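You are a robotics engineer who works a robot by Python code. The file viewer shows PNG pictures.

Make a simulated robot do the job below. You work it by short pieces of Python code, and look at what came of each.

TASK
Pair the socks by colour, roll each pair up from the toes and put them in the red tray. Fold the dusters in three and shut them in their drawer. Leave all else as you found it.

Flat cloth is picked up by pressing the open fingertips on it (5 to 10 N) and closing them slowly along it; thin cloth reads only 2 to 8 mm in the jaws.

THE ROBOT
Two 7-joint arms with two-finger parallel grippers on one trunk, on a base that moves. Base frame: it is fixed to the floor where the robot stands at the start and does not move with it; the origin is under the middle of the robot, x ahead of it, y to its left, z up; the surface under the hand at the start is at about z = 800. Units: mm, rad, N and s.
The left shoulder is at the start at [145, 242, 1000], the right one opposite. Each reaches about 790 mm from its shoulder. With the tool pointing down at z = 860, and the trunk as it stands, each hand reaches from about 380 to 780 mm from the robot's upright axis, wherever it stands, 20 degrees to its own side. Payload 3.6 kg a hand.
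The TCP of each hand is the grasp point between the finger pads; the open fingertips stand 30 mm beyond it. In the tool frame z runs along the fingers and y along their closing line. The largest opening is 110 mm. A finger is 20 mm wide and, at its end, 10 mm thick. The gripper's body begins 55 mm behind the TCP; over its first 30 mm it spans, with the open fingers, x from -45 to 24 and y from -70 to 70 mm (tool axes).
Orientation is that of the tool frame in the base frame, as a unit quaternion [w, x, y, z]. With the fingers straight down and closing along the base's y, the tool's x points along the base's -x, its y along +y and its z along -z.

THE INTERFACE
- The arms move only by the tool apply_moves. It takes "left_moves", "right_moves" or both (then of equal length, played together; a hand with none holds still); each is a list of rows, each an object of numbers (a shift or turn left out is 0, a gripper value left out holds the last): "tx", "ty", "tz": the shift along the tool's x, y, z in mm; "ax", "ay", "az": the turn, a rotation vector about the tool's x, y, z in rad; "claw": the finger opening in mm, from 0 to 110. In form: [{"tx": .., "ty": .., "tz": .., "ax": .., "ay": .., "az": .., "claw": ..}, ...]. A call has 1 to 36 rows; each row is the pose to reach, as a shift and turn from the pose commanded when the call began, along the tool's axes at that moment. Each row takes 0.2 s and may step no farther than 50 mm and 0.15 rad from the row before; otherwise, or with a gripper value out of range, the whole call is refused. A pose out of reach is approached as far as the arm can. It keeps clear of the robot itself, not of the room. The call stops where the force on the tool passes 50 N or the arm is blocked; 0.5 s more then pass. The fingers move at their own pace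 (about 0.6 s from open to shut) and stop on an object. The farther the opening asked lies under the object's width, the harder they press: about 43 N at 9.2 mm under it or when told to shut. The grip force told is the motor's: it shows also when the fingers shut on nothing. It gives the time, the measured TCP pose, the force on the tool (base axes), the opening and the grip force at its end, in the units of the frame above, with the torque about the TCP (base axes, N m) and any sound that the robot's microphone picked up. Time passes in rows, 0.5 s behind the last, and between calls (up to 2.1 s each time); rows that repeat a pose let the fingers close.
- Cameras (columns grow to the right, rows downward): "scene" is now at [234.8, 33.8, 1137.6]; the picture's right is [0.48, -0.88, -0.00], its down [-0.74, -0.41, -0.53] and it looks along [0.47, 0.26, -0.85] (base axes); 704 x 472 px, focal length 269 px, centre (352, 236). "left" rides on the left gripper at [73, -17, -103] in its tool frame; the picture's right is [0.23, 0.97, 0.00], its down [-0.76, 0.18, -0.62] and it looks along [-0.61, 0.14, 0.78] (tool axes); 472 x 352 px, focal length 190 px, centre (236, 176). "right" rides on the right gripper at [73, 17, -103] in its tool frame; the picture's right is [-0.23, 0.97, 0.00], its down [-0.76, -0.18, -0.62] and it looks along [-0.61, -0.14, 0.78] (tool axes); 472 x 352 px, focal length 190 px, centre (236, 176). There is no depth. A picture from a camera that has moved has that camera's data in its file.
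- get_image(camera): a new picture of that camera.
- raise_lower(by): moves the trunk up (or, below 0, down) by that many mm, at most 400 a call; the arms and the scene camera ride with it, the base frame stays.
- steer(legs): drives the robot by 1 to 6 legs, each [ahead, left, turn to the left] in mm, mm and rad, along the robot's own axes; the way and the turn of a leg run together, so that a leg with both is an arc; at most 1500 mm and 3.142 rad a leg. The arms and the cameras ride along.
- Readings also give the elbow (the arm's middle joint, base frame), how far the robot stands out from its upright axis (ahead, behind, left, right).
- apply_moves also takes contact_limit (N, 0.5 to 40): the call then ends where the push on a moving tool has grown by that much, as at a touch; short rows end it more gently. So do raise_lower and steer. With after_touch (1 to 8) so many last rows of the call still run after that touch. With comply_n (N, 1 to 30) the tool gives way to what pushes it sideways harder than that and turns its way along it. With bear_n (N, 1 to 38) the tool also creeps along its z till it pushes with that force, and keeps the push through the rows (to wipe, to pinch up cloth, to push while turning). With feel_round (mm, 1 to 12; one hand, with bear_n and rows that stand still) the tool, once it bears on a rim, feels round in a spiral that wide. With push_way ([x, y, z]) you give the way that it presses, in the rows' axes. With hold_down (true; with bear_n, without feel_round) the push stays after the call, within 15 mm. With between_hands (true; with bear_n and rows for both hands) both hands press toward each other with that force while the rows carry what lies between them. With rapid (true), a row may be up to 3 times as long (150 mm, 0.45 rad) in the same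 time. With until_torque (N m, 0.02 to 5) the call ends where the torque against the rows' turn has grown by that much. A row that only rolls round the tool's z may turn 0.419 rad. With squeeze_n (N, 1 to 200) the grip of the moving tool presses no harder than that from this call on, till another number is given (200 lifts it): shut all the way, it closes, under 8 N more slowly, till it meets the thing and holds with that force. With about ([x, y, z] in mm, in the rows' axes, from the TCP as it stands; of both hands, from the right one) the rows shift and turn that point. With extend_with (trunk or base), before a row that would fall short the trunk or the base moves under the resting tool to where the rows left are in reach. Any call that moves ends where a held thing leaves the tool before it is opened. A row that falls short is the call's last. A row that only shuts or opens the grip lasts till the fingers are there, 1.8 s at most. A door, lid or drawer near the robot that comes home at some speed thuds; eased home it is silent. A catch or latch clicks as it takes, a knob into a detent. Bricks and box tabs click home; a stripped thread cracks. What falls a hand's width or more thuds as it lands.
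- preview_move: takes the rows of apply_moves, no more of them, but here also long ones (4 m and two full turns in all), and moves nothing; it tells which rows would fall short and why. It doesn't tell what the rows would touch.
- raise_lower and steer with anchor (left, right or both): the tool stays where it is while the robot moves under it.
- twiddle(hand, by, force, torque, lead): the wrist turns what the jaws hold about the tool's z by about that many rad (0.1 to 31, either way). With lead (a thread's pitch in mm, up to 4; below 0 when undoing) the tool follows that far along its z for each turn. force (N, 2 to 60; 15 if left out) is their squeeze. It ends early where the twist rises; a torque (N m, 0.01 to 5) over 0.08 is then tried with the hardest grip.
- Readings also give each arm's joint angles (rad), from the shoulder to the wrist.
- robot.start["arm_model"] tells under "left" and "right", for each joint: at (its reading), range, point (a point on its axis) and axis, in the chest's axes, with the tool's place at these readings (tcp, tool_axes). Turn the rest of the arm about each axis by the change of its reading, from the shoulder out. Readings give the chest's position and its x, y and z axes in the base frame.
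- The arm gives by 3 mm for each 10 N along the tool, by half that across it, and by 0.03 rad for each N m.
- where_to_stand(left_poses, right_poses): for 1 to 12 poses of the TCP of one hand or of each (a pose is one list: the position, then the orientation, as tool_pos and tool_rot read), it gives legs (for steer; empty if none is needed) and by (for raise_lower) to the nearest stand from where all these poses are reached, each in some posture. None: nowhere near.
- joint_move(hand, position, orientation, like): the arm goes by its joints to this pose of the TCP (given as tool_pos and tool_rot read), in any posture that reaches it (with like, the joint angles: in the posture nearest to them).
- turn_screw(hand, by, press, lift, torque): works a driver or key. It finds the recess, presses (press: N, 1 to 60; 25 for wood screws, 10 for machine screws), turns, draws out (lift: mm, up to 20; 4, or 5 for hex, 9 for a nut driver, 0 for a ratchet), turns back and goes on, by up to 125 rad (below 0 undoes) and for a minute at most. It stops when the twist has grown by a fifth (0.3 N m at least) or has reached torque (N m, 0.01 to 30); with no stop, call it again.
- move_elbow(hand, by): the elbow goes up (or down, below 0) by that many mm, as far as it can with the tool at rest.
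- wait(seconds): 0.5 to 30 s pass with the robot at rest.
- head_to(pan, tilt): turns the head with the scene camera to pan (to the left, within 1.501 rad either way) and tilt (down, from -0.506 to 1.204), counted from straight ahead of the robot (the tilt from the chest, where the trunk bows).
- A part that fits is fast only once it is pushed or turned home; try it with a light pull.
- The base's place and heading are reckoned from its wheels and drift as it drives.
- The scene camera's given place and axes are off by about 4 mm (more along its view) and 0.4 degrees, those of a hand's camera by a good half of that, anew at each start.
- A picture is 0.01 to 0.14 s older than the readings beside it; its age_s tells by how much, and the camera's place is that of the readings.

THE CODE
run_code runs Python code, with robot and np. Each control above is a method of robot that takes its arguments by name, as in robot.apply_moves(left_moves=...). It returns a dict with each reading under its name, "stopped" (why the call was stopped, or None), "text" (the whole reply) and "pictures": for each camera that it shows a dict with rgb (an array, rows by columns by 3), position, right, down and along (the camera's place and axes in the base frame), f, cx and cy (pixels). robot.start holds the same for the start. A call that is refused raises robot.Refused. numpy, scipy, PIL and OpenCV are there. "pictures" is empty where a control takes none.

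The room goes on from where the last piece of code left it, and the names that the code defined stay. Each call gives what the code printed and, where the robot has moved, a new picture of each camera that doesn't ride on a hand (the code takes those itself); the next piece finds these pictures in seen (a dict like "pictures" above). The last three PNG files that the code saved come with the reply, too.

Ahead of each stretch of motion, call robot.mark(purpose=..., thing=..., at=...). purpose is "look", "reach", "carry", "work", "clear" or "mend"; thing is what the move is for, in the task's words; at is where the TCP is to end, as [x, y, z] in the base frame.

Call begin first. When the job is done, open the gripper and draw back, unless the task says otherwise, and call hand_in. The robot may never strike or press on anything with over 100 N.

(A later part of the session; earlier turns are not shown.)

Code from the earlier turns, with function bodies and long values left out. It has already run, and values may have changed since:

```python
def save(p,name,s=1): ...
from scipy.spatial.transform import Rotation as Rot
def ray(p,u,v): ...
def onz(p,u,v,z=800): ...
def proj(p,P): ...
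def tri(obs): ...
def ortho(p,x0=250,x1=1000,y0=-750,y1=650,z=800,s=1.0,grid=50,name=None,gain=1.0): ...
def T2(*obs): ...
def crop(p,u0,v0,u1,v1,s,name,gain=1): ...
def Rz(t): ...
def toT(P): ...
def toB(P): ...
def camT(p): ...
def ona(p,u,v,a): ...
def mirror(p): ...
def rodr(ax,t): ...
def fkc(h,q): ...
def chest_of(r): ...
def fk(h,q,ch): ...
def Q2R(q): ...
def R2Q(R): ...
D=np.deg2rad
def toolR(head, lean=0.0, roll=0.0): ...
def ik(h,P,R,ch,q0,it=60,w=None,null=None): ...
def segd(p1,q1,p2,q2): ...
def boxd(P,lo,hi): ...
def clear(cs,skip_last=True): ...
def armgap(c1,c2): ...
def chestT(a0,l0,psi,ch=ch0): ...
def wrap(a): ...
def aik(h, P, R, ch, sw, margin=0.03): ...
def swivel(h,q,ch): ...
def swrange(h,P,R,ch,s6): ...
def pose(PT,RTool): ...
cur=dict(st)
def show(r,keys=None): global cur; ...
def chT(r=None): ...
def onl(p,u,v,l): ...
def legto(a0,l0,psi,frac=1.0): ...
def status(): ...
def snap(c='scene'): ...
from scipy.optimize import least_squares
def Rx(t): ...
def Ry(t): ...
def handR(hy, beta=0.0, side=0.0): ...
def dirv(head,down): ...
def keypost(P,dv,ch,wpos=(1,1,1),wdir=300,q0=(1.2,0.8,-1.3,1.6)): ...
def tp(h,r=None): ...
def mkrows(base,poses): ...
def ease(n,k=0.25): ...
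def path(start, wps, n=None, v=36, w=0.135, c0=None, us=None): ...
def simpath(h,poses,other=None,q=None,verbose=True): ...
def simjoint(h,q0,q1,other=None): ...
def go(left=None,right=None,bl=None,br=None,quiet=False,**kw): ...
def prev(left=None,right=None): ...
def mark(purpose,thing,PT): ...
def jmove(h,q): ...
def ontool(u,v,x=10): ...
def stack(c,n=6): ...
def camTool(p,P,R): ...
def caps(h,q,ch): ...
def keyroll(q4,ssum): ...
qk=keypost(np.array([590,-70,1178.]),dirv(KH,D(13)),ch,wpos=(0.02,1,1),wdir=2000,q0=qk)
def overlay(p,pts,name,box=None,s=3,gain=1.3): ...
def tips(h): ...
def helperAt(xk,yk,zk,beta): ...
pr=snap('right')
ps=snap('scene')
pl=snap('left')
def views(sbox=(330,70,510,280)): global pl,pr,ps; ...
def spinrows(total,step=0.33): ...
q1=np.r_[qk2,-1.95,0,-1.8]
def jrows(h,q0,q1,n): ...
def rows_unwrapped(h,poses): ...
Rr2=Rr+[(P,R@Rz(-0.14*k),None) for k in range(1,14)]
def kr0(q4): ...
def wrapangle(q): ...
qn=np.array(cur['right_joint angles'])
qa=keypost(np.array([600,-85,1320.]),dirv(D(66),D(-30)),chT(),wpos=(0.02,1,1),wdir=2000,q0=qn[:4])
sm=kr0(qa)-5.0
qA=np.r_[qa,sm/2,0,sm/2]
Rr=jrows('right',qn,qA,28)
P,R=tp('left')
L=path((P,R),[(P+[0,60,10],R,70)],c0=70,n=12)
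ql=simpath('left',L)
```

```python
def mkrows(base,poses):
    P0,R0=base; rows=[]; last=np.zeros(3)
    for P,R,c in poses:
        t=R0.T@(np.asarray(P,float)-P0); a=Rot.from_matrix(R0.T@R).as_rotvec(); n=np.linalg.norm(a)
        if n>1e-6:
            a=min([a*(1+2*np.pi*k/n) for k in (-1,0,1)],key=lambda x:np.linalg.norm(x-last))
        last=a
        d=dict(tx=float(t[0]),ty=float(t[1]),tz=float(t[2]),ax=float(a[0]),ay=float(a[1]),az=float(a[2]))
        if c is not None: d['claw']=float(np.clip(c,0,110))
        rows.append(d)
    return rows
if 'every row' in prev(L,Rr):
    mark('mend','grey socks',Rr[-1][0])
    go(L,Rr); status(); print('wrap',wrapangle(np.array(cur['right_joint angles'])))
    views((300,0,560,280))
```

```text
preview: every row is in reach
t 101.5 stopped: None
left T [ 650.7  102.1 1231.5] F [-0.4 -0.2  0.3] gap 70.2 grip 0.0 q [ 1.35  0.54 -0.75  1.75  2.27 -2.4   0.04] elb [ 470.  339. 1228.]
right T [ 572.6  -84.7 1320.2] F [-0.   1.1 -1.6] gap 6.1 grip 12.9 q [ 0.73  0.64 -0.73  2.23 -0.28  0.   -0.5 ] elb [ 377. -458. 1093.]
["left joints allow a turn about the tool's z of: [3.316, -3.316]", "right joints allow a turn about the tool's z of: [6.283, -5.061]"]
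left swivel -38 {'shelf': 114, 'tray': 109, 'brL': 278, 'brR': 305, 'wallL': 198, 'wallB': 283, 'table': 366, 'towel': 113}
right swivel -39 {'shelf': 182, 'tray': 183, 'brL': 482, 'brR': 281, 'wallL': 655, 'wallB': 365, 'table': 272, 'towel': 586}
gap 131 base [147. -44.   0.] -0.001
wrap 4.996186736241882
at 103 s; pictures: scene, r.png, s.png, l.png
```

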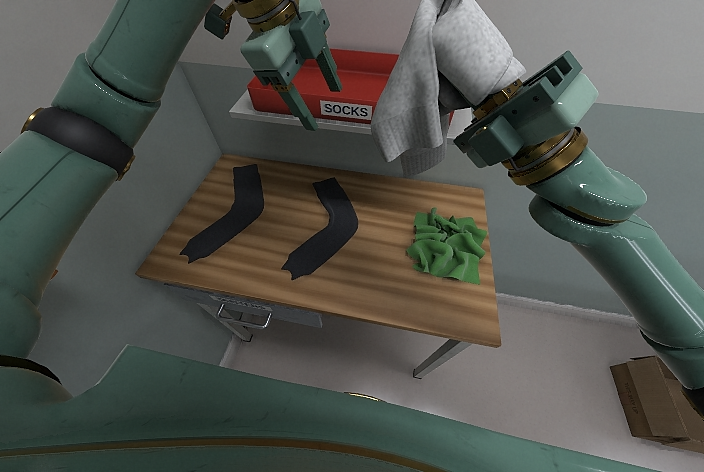

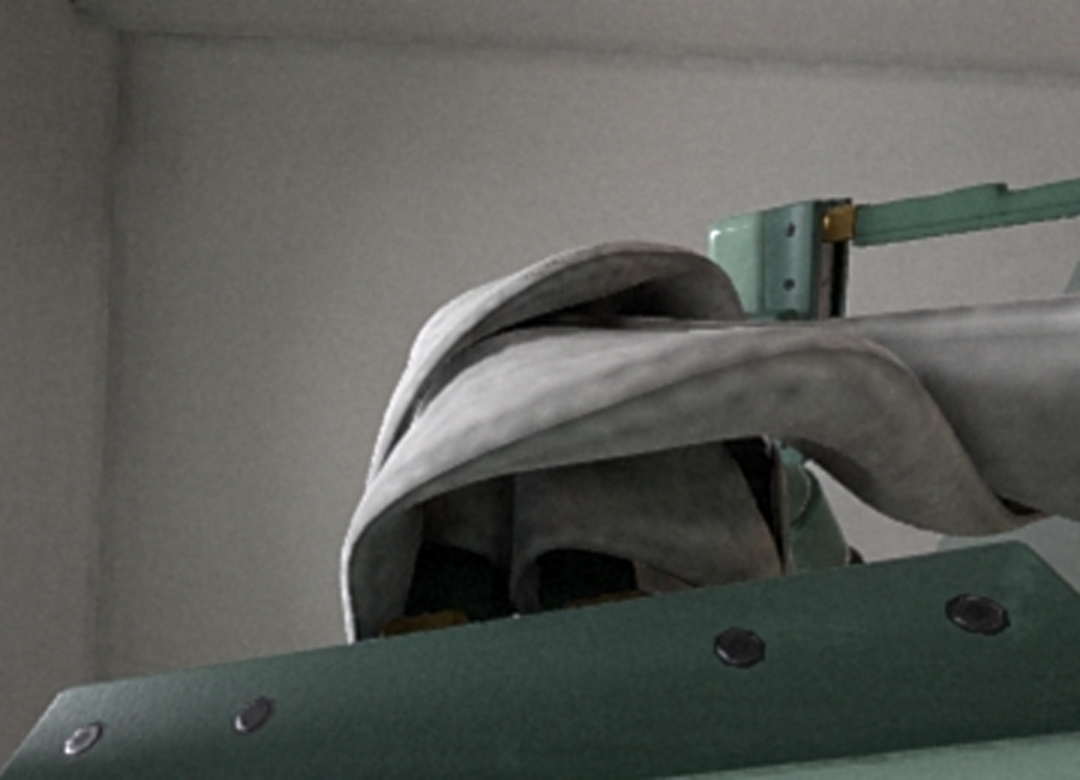

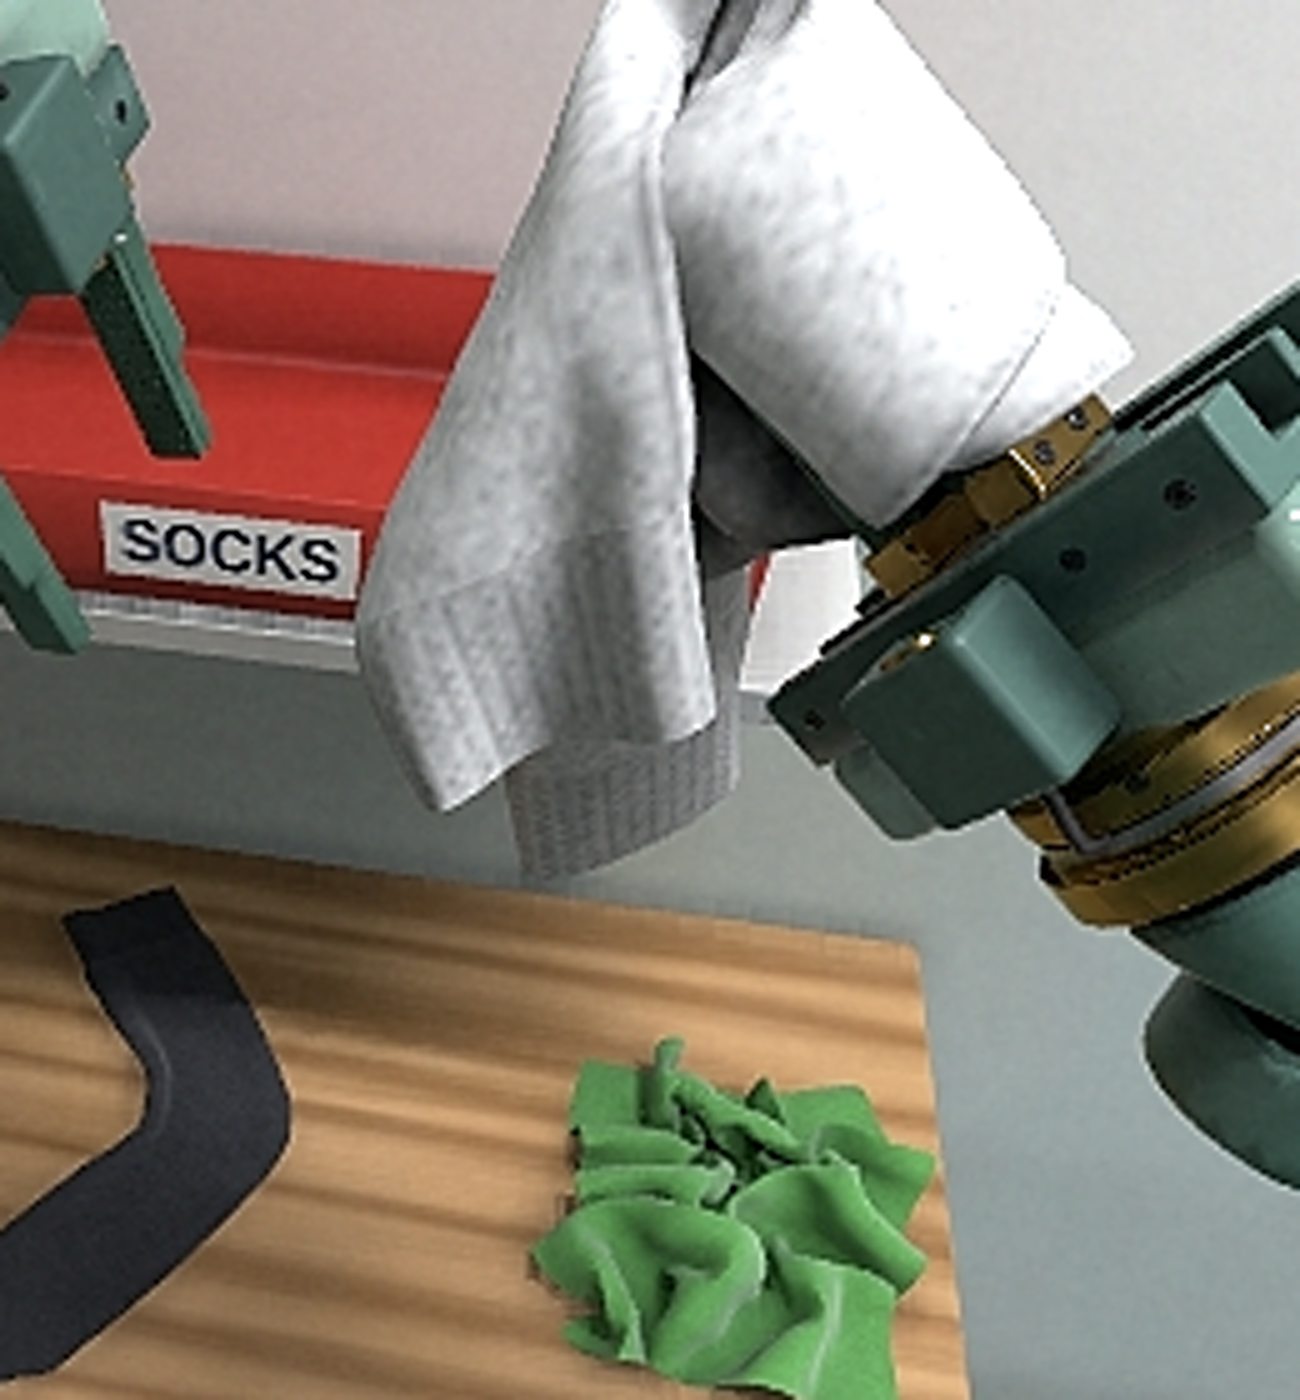

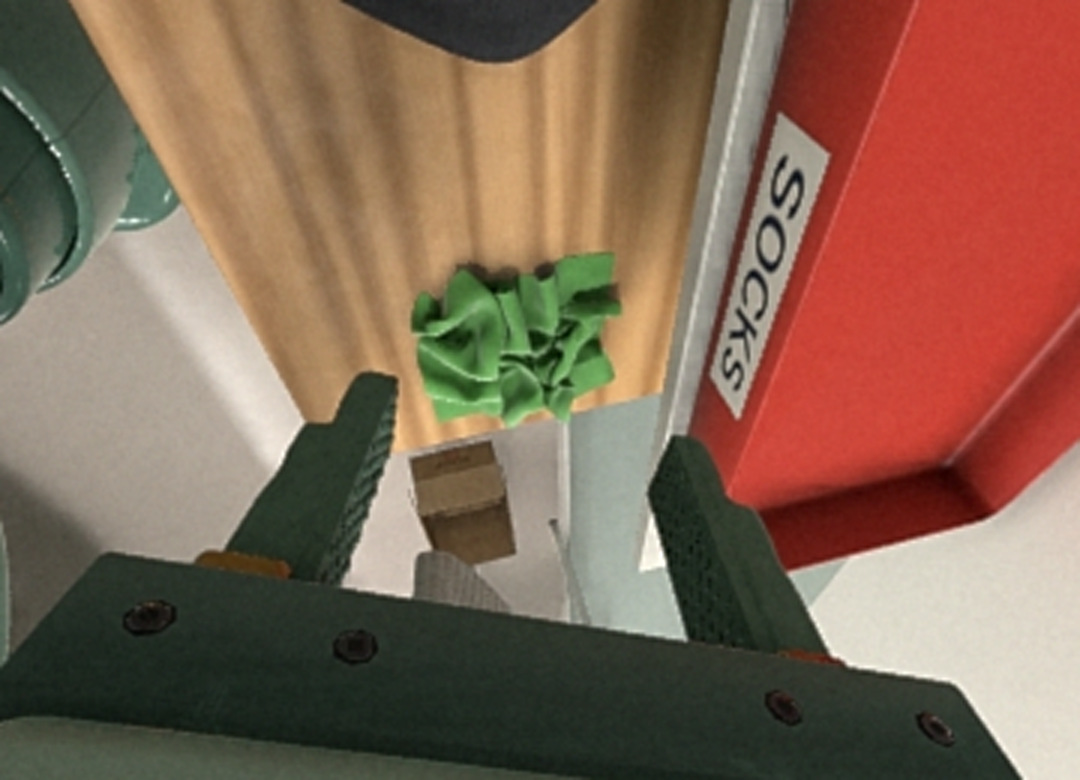

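```python
ch=chT(); qn=np.array(cur['right_joint angles'])
qh=keypost(np.array([570,-95,1200.]),dirv(D(76),D(4)),ch,wpos=(0.02,1,1),wdir=2000,q0=qk)
print(qh.round(2),kr0(qh))
def leftkey(Pk,Rk,flip,dx=24,dz=-2,dy=0):
    z=-Rk[:,2]; x=Rk[:,0]*flip; return Pk+Rk@[dx,dy,dz],np.c_[x,np.cross(z,x),z]
for th in (1.6,1.9,2.2):
    sm=kr0(qh)-th; q=np.r_[qh,sm/2,0,sm/2]; Pk,Rk,_,_=fk('right',q,ch)
    for flip in (1,-1):
        P,R=leftkey(Pk,Rk,flip)
        for s in (-45,-30,-15,0,15):
            for ql in aik('left',P,R,ch,D(s)):
                if ql[1]<1.57 and ql[4]+ql[6]>3: print(th,flip,s,P.round(),ql.round(2),'sum',round(ql[4]+ql[6],2),clear(caps('left',ql,ch))['towel'])
def keypostL(P,dv,ch,wpos=(0.02,1,1),wdir=2000,q0=(1.4,0.8,-1.5,2.0)):
    def f(x):
        p,R,_,_=fk('left',np.r_[x,0,0,0],ch); return np.r_[(p-P)*wpos,(R[:,2]-dv)*wdir]
    return least_squares(f,q0).x
for hd,l in ((-70,-40),(-76,-60),(-65,-20),(-90,-60)):
    ql=keypostL(np.array([590,l,1200.]),dirv(D(hd),0),ch); q=np.r_[ql,0,0,0]; print(hd,ql.round(2),fk('left',q,ch)[0].round(),clear(caps('left',q,ch)))
# trunk front, from the first hand picture of the toe
```

```text
[ 1.37  1.09 -1.58  2.41] 4.449160838494152
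1.6 1 -45 [ 481.  -91. 1200.] [ 0.72  0.46 -0.81  2.06  2.28 -0.94  0.85] sum 3.13 137
1.6 1 -30 [ 481.  -91. 1200.] [ 0.92  0.59 -1.06  2.06  2.5  -0.71  0.58] sum 3.08 105
-70 [ 1.29  0.8  -1.44  2.04] [ 612.  -40. 1200.] {'shelf': 90, 'tray': 108, 'brL': 268, 'brR': 251, 'wallL': 138, 'wallB': 328, 'table': 320, 'towel': 53}
-76 [ 1.3   0.79 -1.48  2.13] [ 568.  -60. 1200.] {'shelf': 120, 'tray': 140, 'brL': 307, 'brR': 291, 'wallL': 141, 'wallB': 360, 'table': 320, 'towel': 56}
-65 [ 1.28  0.8  -1.41  1.96] [ 648.  -20. 1200.] {'shelf': 67, 'tray': 83, 'brL': 236, 'brR': 225, 'wallL': 137, 'wallB': 303, 'table': 320, 'towel': 52}
-90 [ 1.29  0.88 -1.57  2.45] [ 433.  -60. 1200.] {'shelf': 226, 'tray': 248, 'brL': 394, 'brR': 380, 'wallL': 120, 'wallB': 468, 'table': 327, 'towel': 35}
at 103 s; pictures: none, as the robot has not moved
```

```python
qh=keypost(np.array([570,-78,1205.]),dirv(D(72),D(4)),ch,wpos=(0.02,1,1),wdir=2000,q0=qk)
print(qh.round(2),kr0(qh))
for th in (2.0,2.2,2.4,2.6):
    sm=kr0(qh)-th; q=np.r_[qh,sm/2,0,sm/2]; Pk,Rk,_,_=fk('right',q,ch)
    P,R=leftkey(Pk,Rk,-1)
    for s in (-45,-35,-25,-15,-5,5):
        for ql in aik('left',P,R,ch,D(s),margin=0):
            if ql[1]<1.57 and ql[4]>1.5 and ql[5]<0: print(th,s,P.round(),ql.round(2),'sum',round(ql[4]+ql[6],2),{k:v for k,v in clear(caps('left',ql,ch)).items() if v<90})
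```

```text
[ 1.44  0.94 -1.58  2.19] 4.514863979459157
2.0 -45 [ 554.  -74. 1195.] [ 0.84  0.4  -0.78  1.71  2.59 -1.23 -2.81] sum -0.22 {'tray': 88}
2.0 -35 [ 554.  -74. 1195.] [ 0.95  0.48 -0.95  1.71  2.73 -1.11 -2.96] sum -0.24 {'tray': 88}
2.4 -35 [ 559.  -76. 1188.] [ 0.95  0.47 -0.95  1.68  2.74 -1.13  2.9 ] sum 5.64 {'shelf': 84}
2.6 -45 [ 563.  -77. 1185.] [ 0.85  0.38 -0.79  1.66  2.61 -1.25  2.84] sum 5.45 {'shelf': 79}
2.6 -35 [ 563.  -77. 1185.] [ 0.95  0.46 -0.96  1.66  2.75 -1.14  2.69] sum 5.43 {'shelf': 79}
at 103 s; pictures: none, as the robot has not moved
```

```python
TH0=2.55
sm=kr0(qh)-TH0; qH=np.r_[qh,sm/2,0,sm/2]
Pk,Rk,_,_=fk('right',qH,ch)
P,R=leftkey(Pk,Rk,-1,dz=105)
sol=[q for s in (-40,) for q in aik('left',P,R,ch,D(s),margin=0) if q[1]<1.57 and q[4]>1.5 and q[5]<0]; print(sol)
qlp=sol[0]; ql0=np.array(cur['left_joint angles'])
n=28
Rr=jrows('right',qn,qH,n); L=[(p,r,c) for (p,r,_),c in zip(jrows('left',ql0,qlp,n),np.linspace(70,44,n))]
for X in (L,Rr): print(max(Rot.from_matrix(X[i][1].T@X[i+1][1]).magnitude() for i in range(n-1)),X[-1][0].round())
for t in np.linspace(0,1,8):
    cl=caps('left',ql0+(qlp-ql0)*t,ch); cr=caps('right',qn+(qH-qn)*t,ch); print(round(armgap(cl,cr)),{k:v for k,v in clear(cl).items() if v<90},fk('left',ql0+(qlp-ql0)*t,ch)[0].round())
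prev(L,Rr)
```

```text
[]
Traceback (most recent call last):
  File "code39", line 7, in <module>
    qlp=sol[0]; ql0=np.array(cur['left_joint angles'])
        ~~~^^^
IndexError: list index out of range
at 103 s; pictures: none, as the robot has not moved
```

```python
for dz in (105,80,50,-2):
    P,R=leftkey(Pk,Rk,-1,dz=dz)
    for s in (-65,-55,-45,-35):
        for q in aik('left',P,R,ch,D(s),margin=0):
            if q[1]<1.57 and q[4]>1.5 and q[5]<0: print(dz,s,q.round(2))
```

```text
105 -45 [ 0.81  0.5  -0.62  1.54  2.84 -1.58  2.94]
80 -45 [ 0.81  0.48 -0.66  1.58  2.78 -1.5   2.93]
50 -45 [ 0.82  0.45 -0.71  1.62  2.72 -1.4   2.91]
50 -35 [ 0.92  0.53 -0.88  1.62  2.84 -1.29  2.76]
-2 -45 [ 0.84  0.38 -0.79  1.66  2.61 -1.25  2.89]
-2 -35 [ 0.95  0.46 -0.96  1.66  2.74 -1.13  2.74]
at 103 s; pictures: none, as the robot has not moved
```

```python
qlk=keypostL(np.array([600,-35,1205.]),dirv(D(-71),D(0)),ch)
qLK=np.r_[qlk,2.74,0,2.88]
Pl,Rl,_,_=fk('left',qLK,ch); print(qLK.round(2),Pl.round(),Rl.round(2),clear(caps('left',qLK,ch)))
def rightfor(Pl,Rl,dx=24,dz=-2,dy=0):
    z=-Rl[:,2]; x=-Rl[:,0]; R=np.c_[x,np.cross(z,x),z]; return Pl-R@[dx,dy,dz],R
for dz in (110,-2):
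    P,R=rightfor(Pl,Rl,dz=dz); f=np.cross(R[:,2],[0,0,1.]); print('flap angle from up toward me',np.rad2deg(np.arctan2(-R[:,0]@f,R[2,0])),P.round())
    for s in (-45,-30,-15,0):
        for q in aik('right',P,R,ch,D(s)):
            if q[1]<1.57 and abs(q[4])<1.5: print(dz,s,q.round(2),{k:v for k,v in clear(caps('right',q,ch)).items() if v<90})
```

```text
[ 1.3   0.83 -1.45  2.09  2.74  0.    2.88] [ 599.  -35. 1205.] [[ 0.87 -0.37  0.33]
 [ 0.3  -0.13 -0.95]
 [ 0.39  0.92 -0.  ]] {'shelf': 122, 'tray': 119, 'brL': 282, 'brR': 267, 'wallL': 130, 'wallB': 332, 'table': 327, 'towel': 45}
flap angle from up toward me 113.03426471903013 [ 655. -132. 1214.]
110 -45 [ 1.06  0.44 -0.67  1.22 -1.33  1.81  2.49] {'shelf': 38, 'tray': 71}
110 -30 [ 1.17  0.54 -0.94  1.22 -1.05  1.68  2.42] {'shelf': 38, 'tray': 71}
110 -15 [ 1.33  0.61 -1.24  1.22 -0.78  1.59  2.31] {'shelf': 38, 'tray': 71}
110 0 [ 1.5   0.63 -1.56  1.22 -0.51  1.56  2.17] {'shelf': 38, 'tray': 71}
flap angle from up toward me 113.03426471903013 [ 619.  -26. 1214.]
-2 -45 [ 1.02  0.32 -0.77  1.41 -1.28  1.45  2.72] {'shelf': 60, 'tray': 68}
-2 -30 [ 1.16  0.42 -1.03  1.41 -0.98  1.31  2.63] {'shelf': 60, 'tray': 68}
-2 -15 [ 1.33  0.49 -1.3   1.41 -0.66  1.21  2.48] {'shelf': 60, 'tray': 68}
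-2 0 [ 1.51  0.51 -1.6   1.41 -0.35  1.17  2.29] {'shelf': 60, 'tray': 68}
at 103 s; pictures: none, as the robot has not moved
```

```python
qlk=keypostL(np.array([575,-52,1205.]),dirv(D(-75),D(0)),ch)
qLK=np.r_[qlk,2.74,0,2.88]
Pl,Rl,_,_=fk('left',qLK,ch); print(qLK.round(2),Pl.round(),clear(caps('left',qLK,ch)))
P,R=rightfor(Pl,Rl,dz=115)
qRW=[q for q in aik('right',P,R,ch,D(-12)) if q[1]<1.57 and abs(q[4])<1.5][0]; print(qRW.round(2))
simjoint('right',qn,qRW)
simjoint('left',ql0,qLK,other=qRW)
n=30
Rr=jrows('right',qn,qRW,n); print(max(Rot.from_matrix(Rr[i][1].T@Rr[i+1][1]).magnitude() for i in range(n-1)))
prev(None,Rr)
```

```text
[ 1.31  0.81 -1.47  2.13  2.74  0.    2.88] [ 573.  -52. 1205.] {'shelf': 135, 'tray': 135, 'brL': 306, 'brR': 289, 'wallL': 136, 'wallB': 349, 'table': 327, 'towel': 51}
[ 1.28  0.79 -1.25  1.48 -0.67  1.41  2.38]
0.0 [ 571.  -84. 1320.] [0.35 0.79 0.5 ] gap 131 {}
0.12 [ 577.  -74. 1306.] [0.26 0.85 0.46] gap 119 {}
0.25 [ 583.  -69. 1290.] [0.16 0.9  0.4 ] gap 114 {'shelf': 116}
0.38 [ 589.  -70. 1274.] [0.08 0.94 0.34] gap 116 {'shelf': 105}
0.5 [ 595.  -76. 1257.] [-0.01  0.96  0.26] gap 127 {'shelf': 110}
0.62 [ 602.  -89. 1242.] [-0.08  0.98  0.19] gap 143 {'shelf': 105, 'tray': 99}
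0.75 [ 610. -107. 1229.] [-0.15  0.98  0.12] gap 162 {'shelf': 79, 'tray': 86}
0.88 [ 617. -130. 1220.] [-0.21  0.98  0.06] gap 183 {'shelf': 67, 'tray': 93}
1.0 [ 624. -157. 1214.] [-0.26  0.97 -0.  ] gap 209 {'shelf': 78, 'tray': 114}
Traceback (most recent call last):
  File "code42", line 8, in <module>
    simjoint('left',ql0,qLK,other=qRW)
                    ^^^
NameError: name 'ql0' is not defined
at 103 s; pictures: none, as the robot has not moved
```

```python
ql0=np.array(cur['left_joint angles'])
n=30
Rr=jrows('right',qn,qRW,n); L=[(p,r,c) for (p,r,_),c in zip(jrows('left',ql0,qLK,n),np.linspace(70,42,n))]
for X in (L,Rr): print(max(Rot.from_matrix(X[i][1].T@X[i+1][1]).magnitude() for i in range(n-1)),X[-1][0].round())
for t in np.linspace(0,1,9):
    cl=caps('left',ql0+(qLK-ql0)*t,ch); cr=caps('right',qn+(qRW-qn)*t,ch); print(round(armgap(cl,cr)),{k:v for k,v in clear(cl).items() if v<90},fk('left',ql0+(qLK-ql0)*t,ch)[0].round())
prev(L,Rr)
```

```text
0.1894170757839357 [ 573.  -52. 1205.]
0.12823905013271947 [ 625. -158. 1214.]
131 {} [ 650.  102. 1232.]
86 {} [ 611.   58. 1219.]
58 {} [ 575.   20. 1215.]
46 {} [ 545.  -12. 1219.]
44 {'towel': 82} [ 527.  -36. 1228.]
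46 {'towel': 74} [ 522.  -53. 1236.]
51 {'towel': 66} [ 531.  -62. 1238.]
41 {'towel': 58} [ 549.  -62. 1229.]
51 {'towel': 51} [ 573.  -52. 1205.]
preview: every row is in reach
at 105 s; pictures: scene
```

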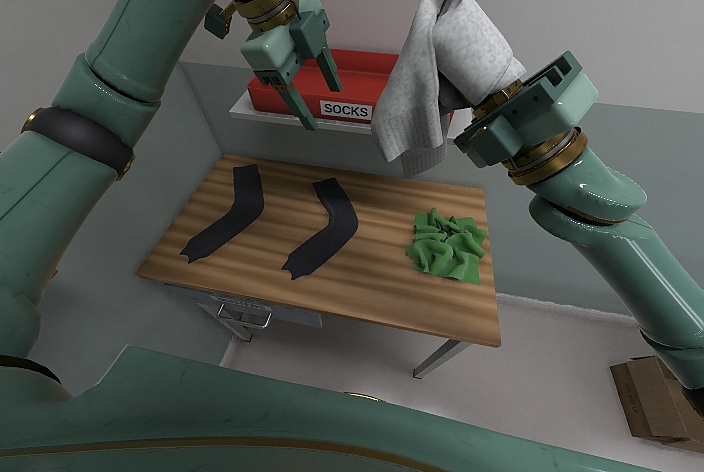

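```python
Rr=jrows('right',qn,qRW,27)
P,R=tp('left'); L=[(P,R,c) for c in np.linspace(70,42,27)]
mark('mend','grey socks',Rr[-1][0])
go(L,Rr); status()
views((360,40,600,290))
```

```text
t 112.0 stopped: None
left T [ 651.2  101.9 1231.3] F [0.4 0.1 0. ] gap 42.2 grip 0.2 q [ 1.36  0.54 -0.75  1.74  2.28 -2.4   0.04] elb [ 471.  340. 1229.]
right T [ 623.9 -158.6 1214.8] F [-1.   0.4 -2. ] gap 5.9 grip 12.3 q [ 1.85  0.75 -2.12  1.48 -0.06  1.44  1.91] elb [ 442. -482. 1321.]
["left joints allow a turn about the tool's z of: [3.316, -3.316]", "right joints allow a turn about the tool's z of: [1.396, -5.585]"]
left swivel -37 {'shelf': 113, 'tray': 109, 'brL': 277, 'brR': 304, 'wallL': 198, 'wallB': 282, 'table': 366, 'towel': 113}
right swivel 24 {'shelf': 80, 'tray': 116, 'brL': 477, 'brR': 184, 'wallL': 725, 'wallB': 264, 'table': 338, 'towel': 656}
gap 210 base [147. -44.   0.] -0.001
at 113 s; pictures: scene, r.png, s.png, l.png
```

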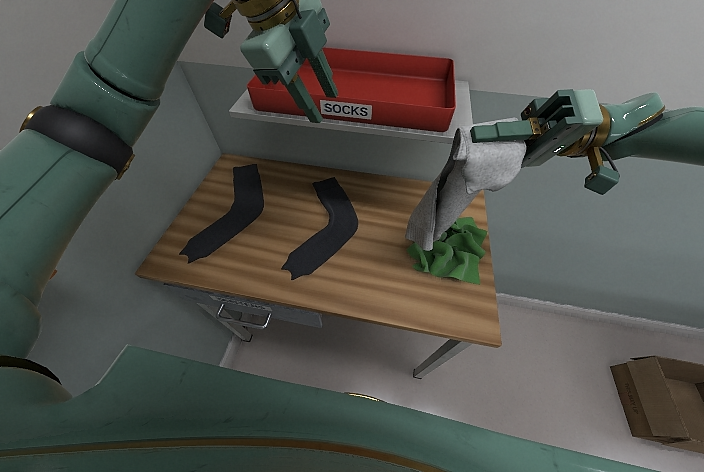

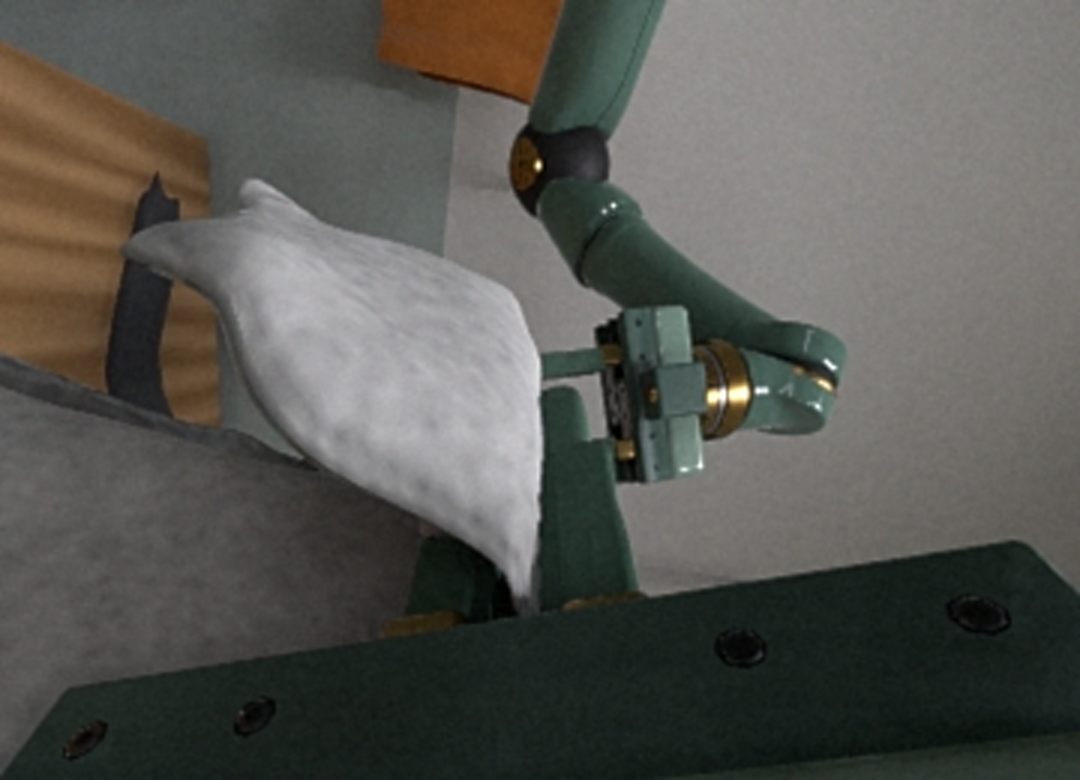

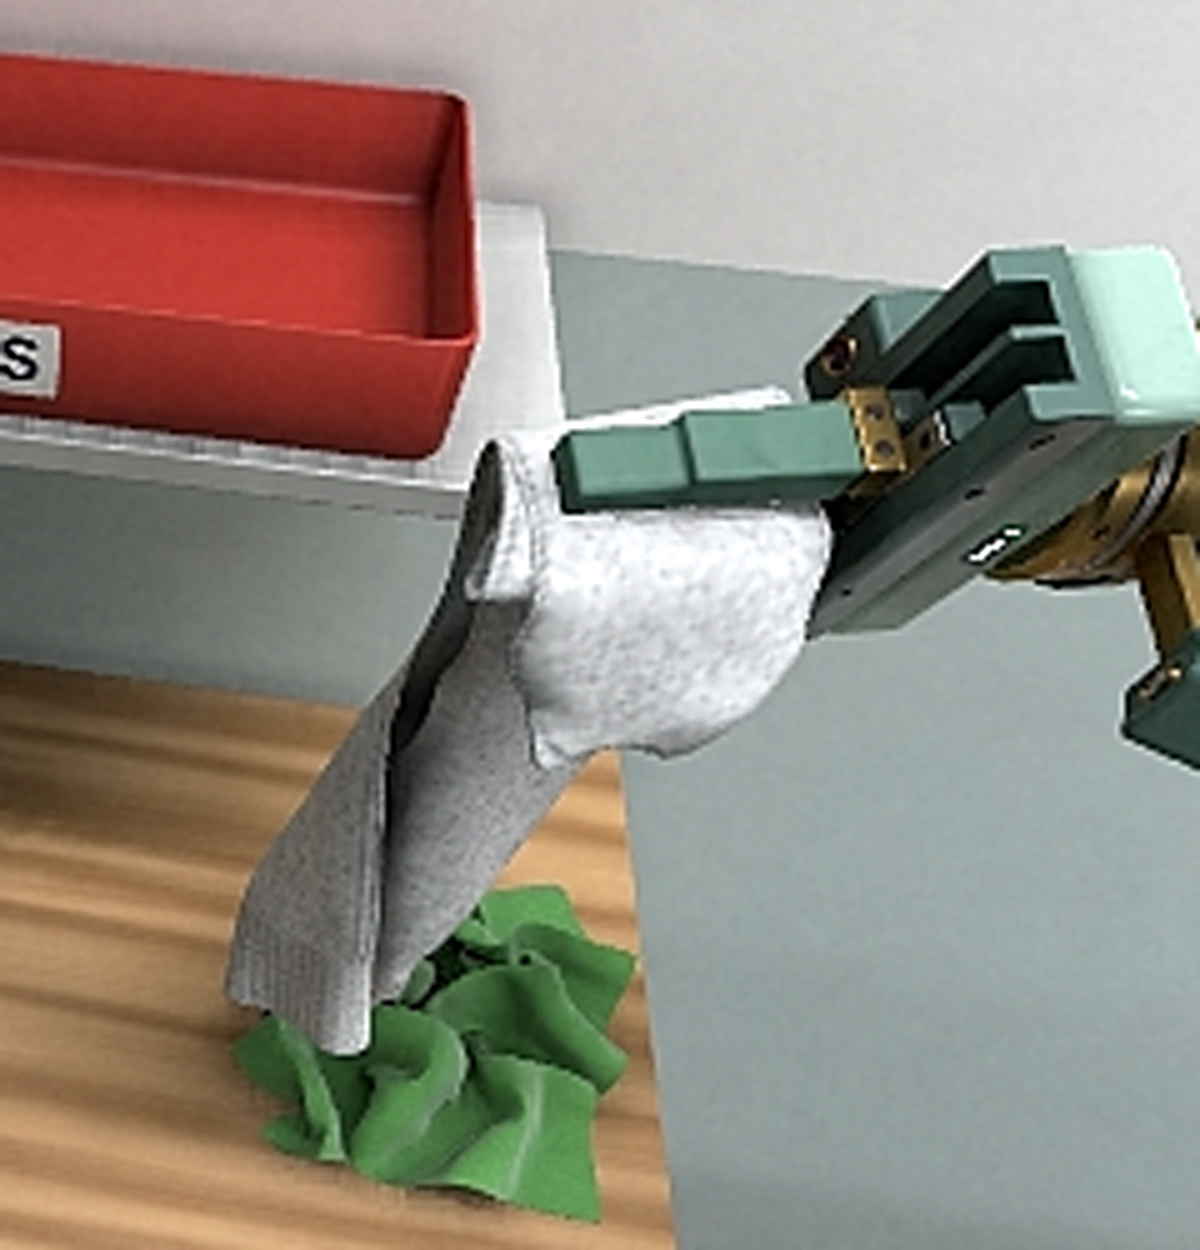

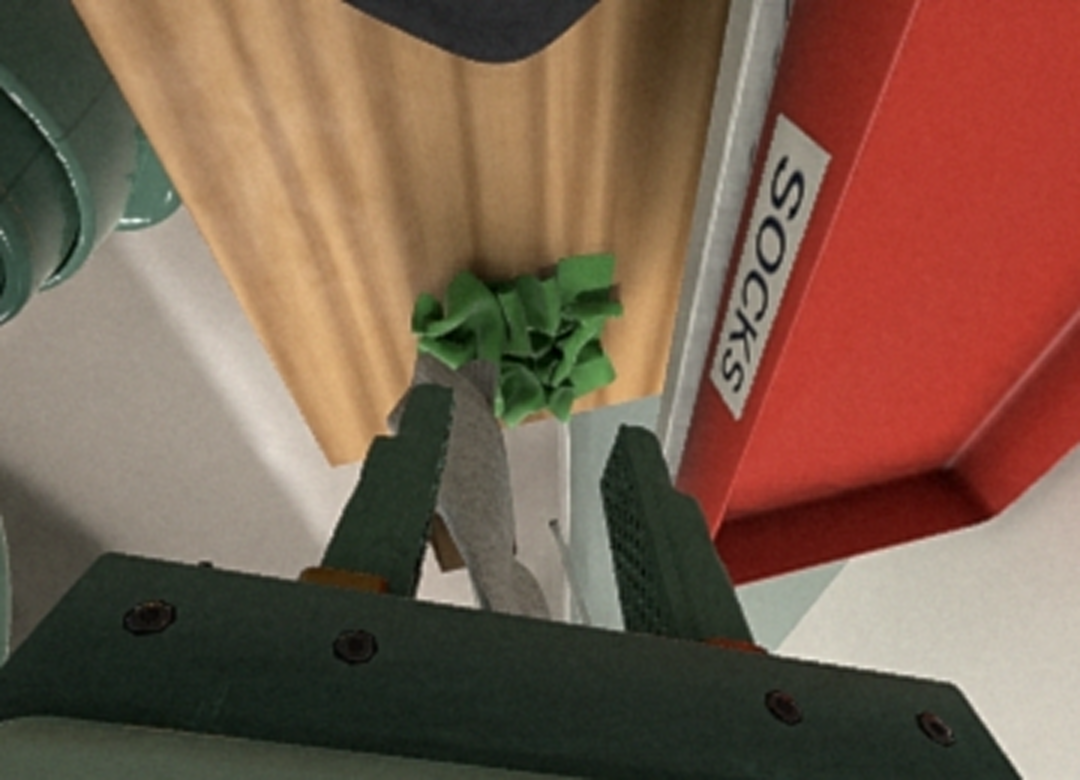

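```python
Pk,Rk=tp('right')
for nm,(a,b) in dict(spike=((100.7,83.3),(468,193)),loopL=((143,61),(455,158))).items():
    X,e=tri([(camT(pr),*a),(camT(ps),*b)]); print(nm,(Rk.T@(X-Pk)).round(),e)
simjoint('left',np.array(cur['left_joint angles']),qLK)
mark('reach','grey socks',Pl)
r=jmove('left',qLK); status()
views((340,40,600,290))
```

```text
spike [ 60. -65.  20.] [3.818911983303004, 3.8189119833031104]
loopL [ 43. -35.  47.] [27.46965945043907, 27.469659450439174]
0.0 [ 651.  102. 1232.] [ 0.22 -0.31 -0.93] gap 210 {'shelf': 113, 'tray': 109, 'towel': 113}
0.12 [ 612.   57. 1218.] [ 0.04 -0.48 -0.88] gap 159 {'towel': 105}
0.25 [ 575.   19. 1215.] [-0.11 -0.63 -0.77] gap 125 {'towel': 98}
0.38 [ 546.  -12. 1219.] [-0.23 -0.76 -0.61] gap 108 {'towel': 90}
0.5 [ 528.  -36. 1227.] [-0.27 -0.86 -0.43] gap 100 {'towel': 82}
0.62 [ 523.  -53. 1235.] [-0.24 -0.94 -0.24] gap 93 {'towel': 74}
0.75 [ 531.  -62. 1237.] [-0.13 -0.99 -0.09] gap 80 {'towel': 66}
0.88 [ 550.  -62. 1227.] [ 0.05 -1.   -0.01] gap 61 {'towel': 59}
1.0 [ 573.  -52. 1204.] [ 0.26 -0.97 -0.  ] gap 51 {'towel': 51}
t 116.4 stopped: None
left T [ 572.6  -52.3 1204.1] F [-0.1 -0.3 -0.3] gap 42.2 grip 0.0 q [ 1.31  0.81 -1.47  2.14  2.79  0.01  2.82] elb [ 421.  403. 1212.]
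right T [ 623.7 -158.6 1214.8] F [-1.3  0.6 -1.8] gap 5.9 grip 12.4 q [ 1.85  0.75 -2.12  1.48 -0.06  1.44  1.91] elb [ 442. -481. 1321.]
left swivel -7 {'shelf': 136, 'tray': 136, 'brL': 307, 'brR': 289, 'wallL': 136, 'wallB': 350, 'table': 327, 'towel': 51}
right swivel 24 {'shelf': 79, 'tray': 115, 'brL': 477, 'brR': 184, 'wallL': 725, 'wallB': 264, 'table': 338, 'towel': 656}
gap 51 base [147. -44.   0.] -0.001
at 116 s; pictures: scene, r.png, s.png, l.png
```

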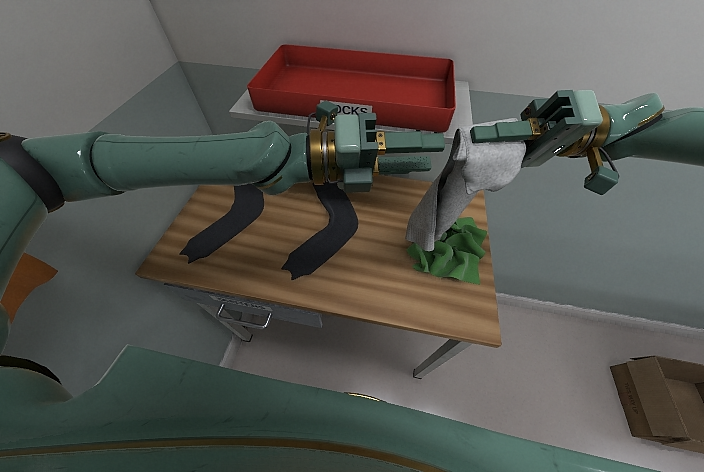

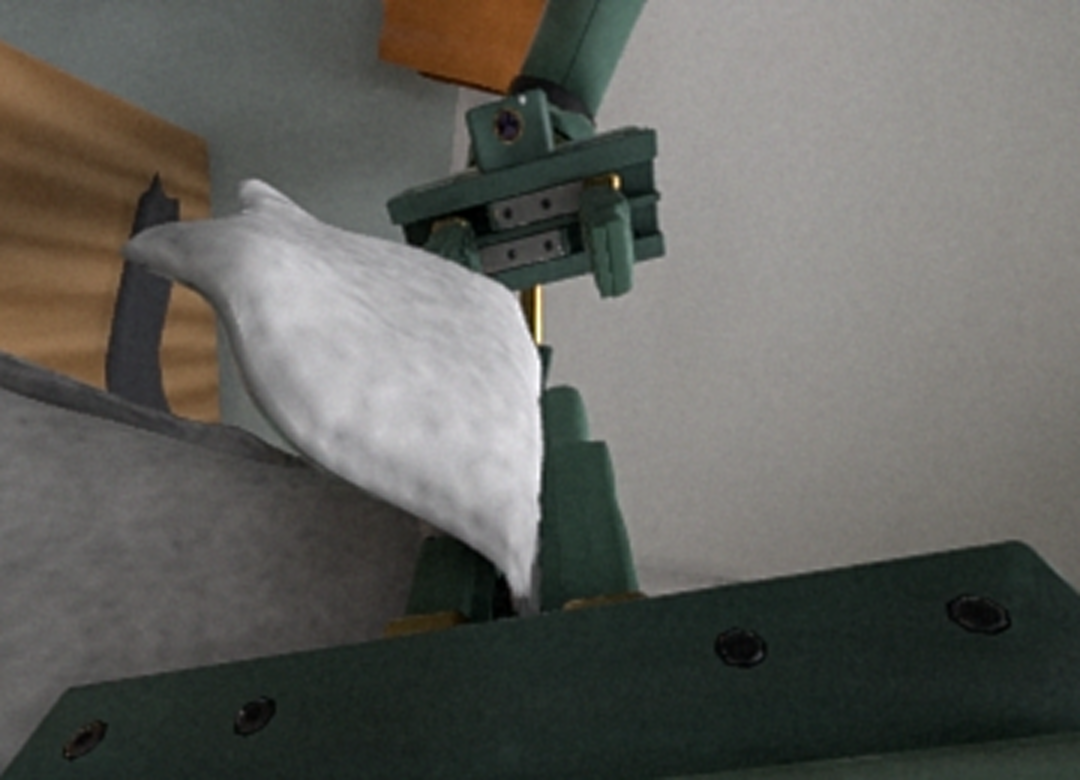

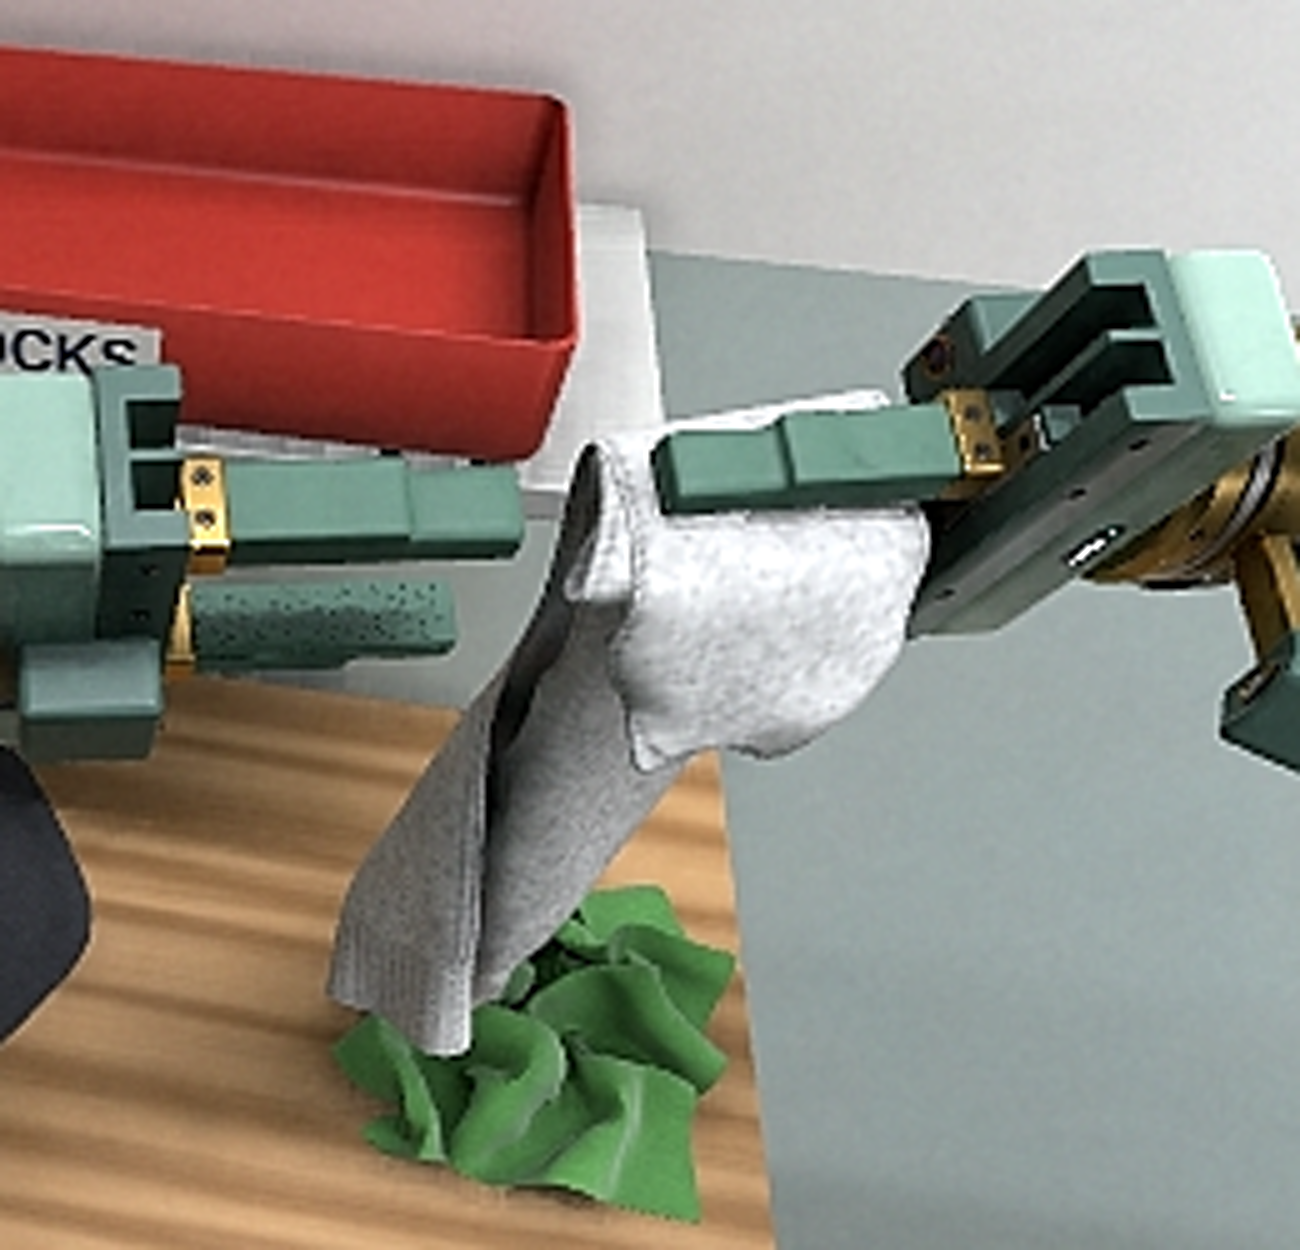

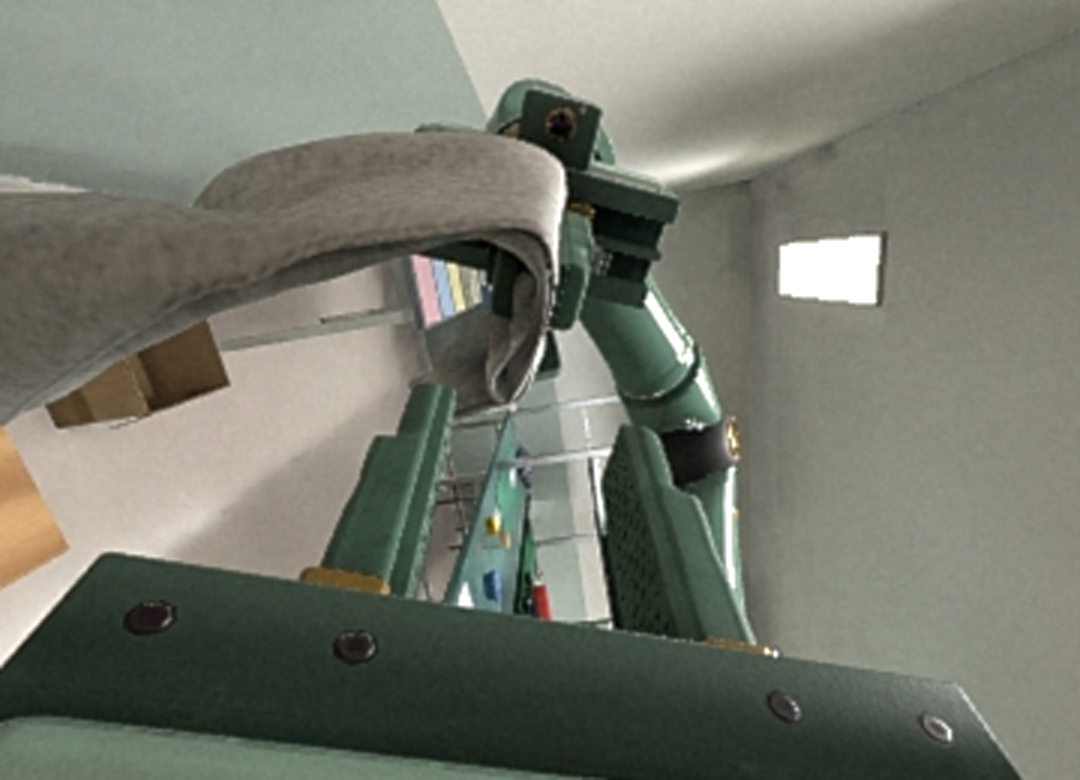

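```python
def fingerpts(h):
    P,R=tp(h); g=cur[h+'_finger_gap']/2
    return [P+R@[x,y,z] for x in (-10,10) for y in (-g-10,-g,g,g+10) for z in (30,)]+[P+R@[x,y,0] for x in (-10,10) for y in (-g-15,g+15)]
overlay(pr,fingerpts('left')+fingerpts('right'),'r.png',(170,20,310,210),6,1.6)
overlay(pl,fingerpts('left')+fingerpts('right'),'l.png',(170,20,310,210),6,1.6)
overlay(ps,fingerpts('left')+fingerpts('right'),'s.png',(370,100,550,190),7,1.4)
```

```text
at 116 s; pictures: r.png, l.png, s.png
```

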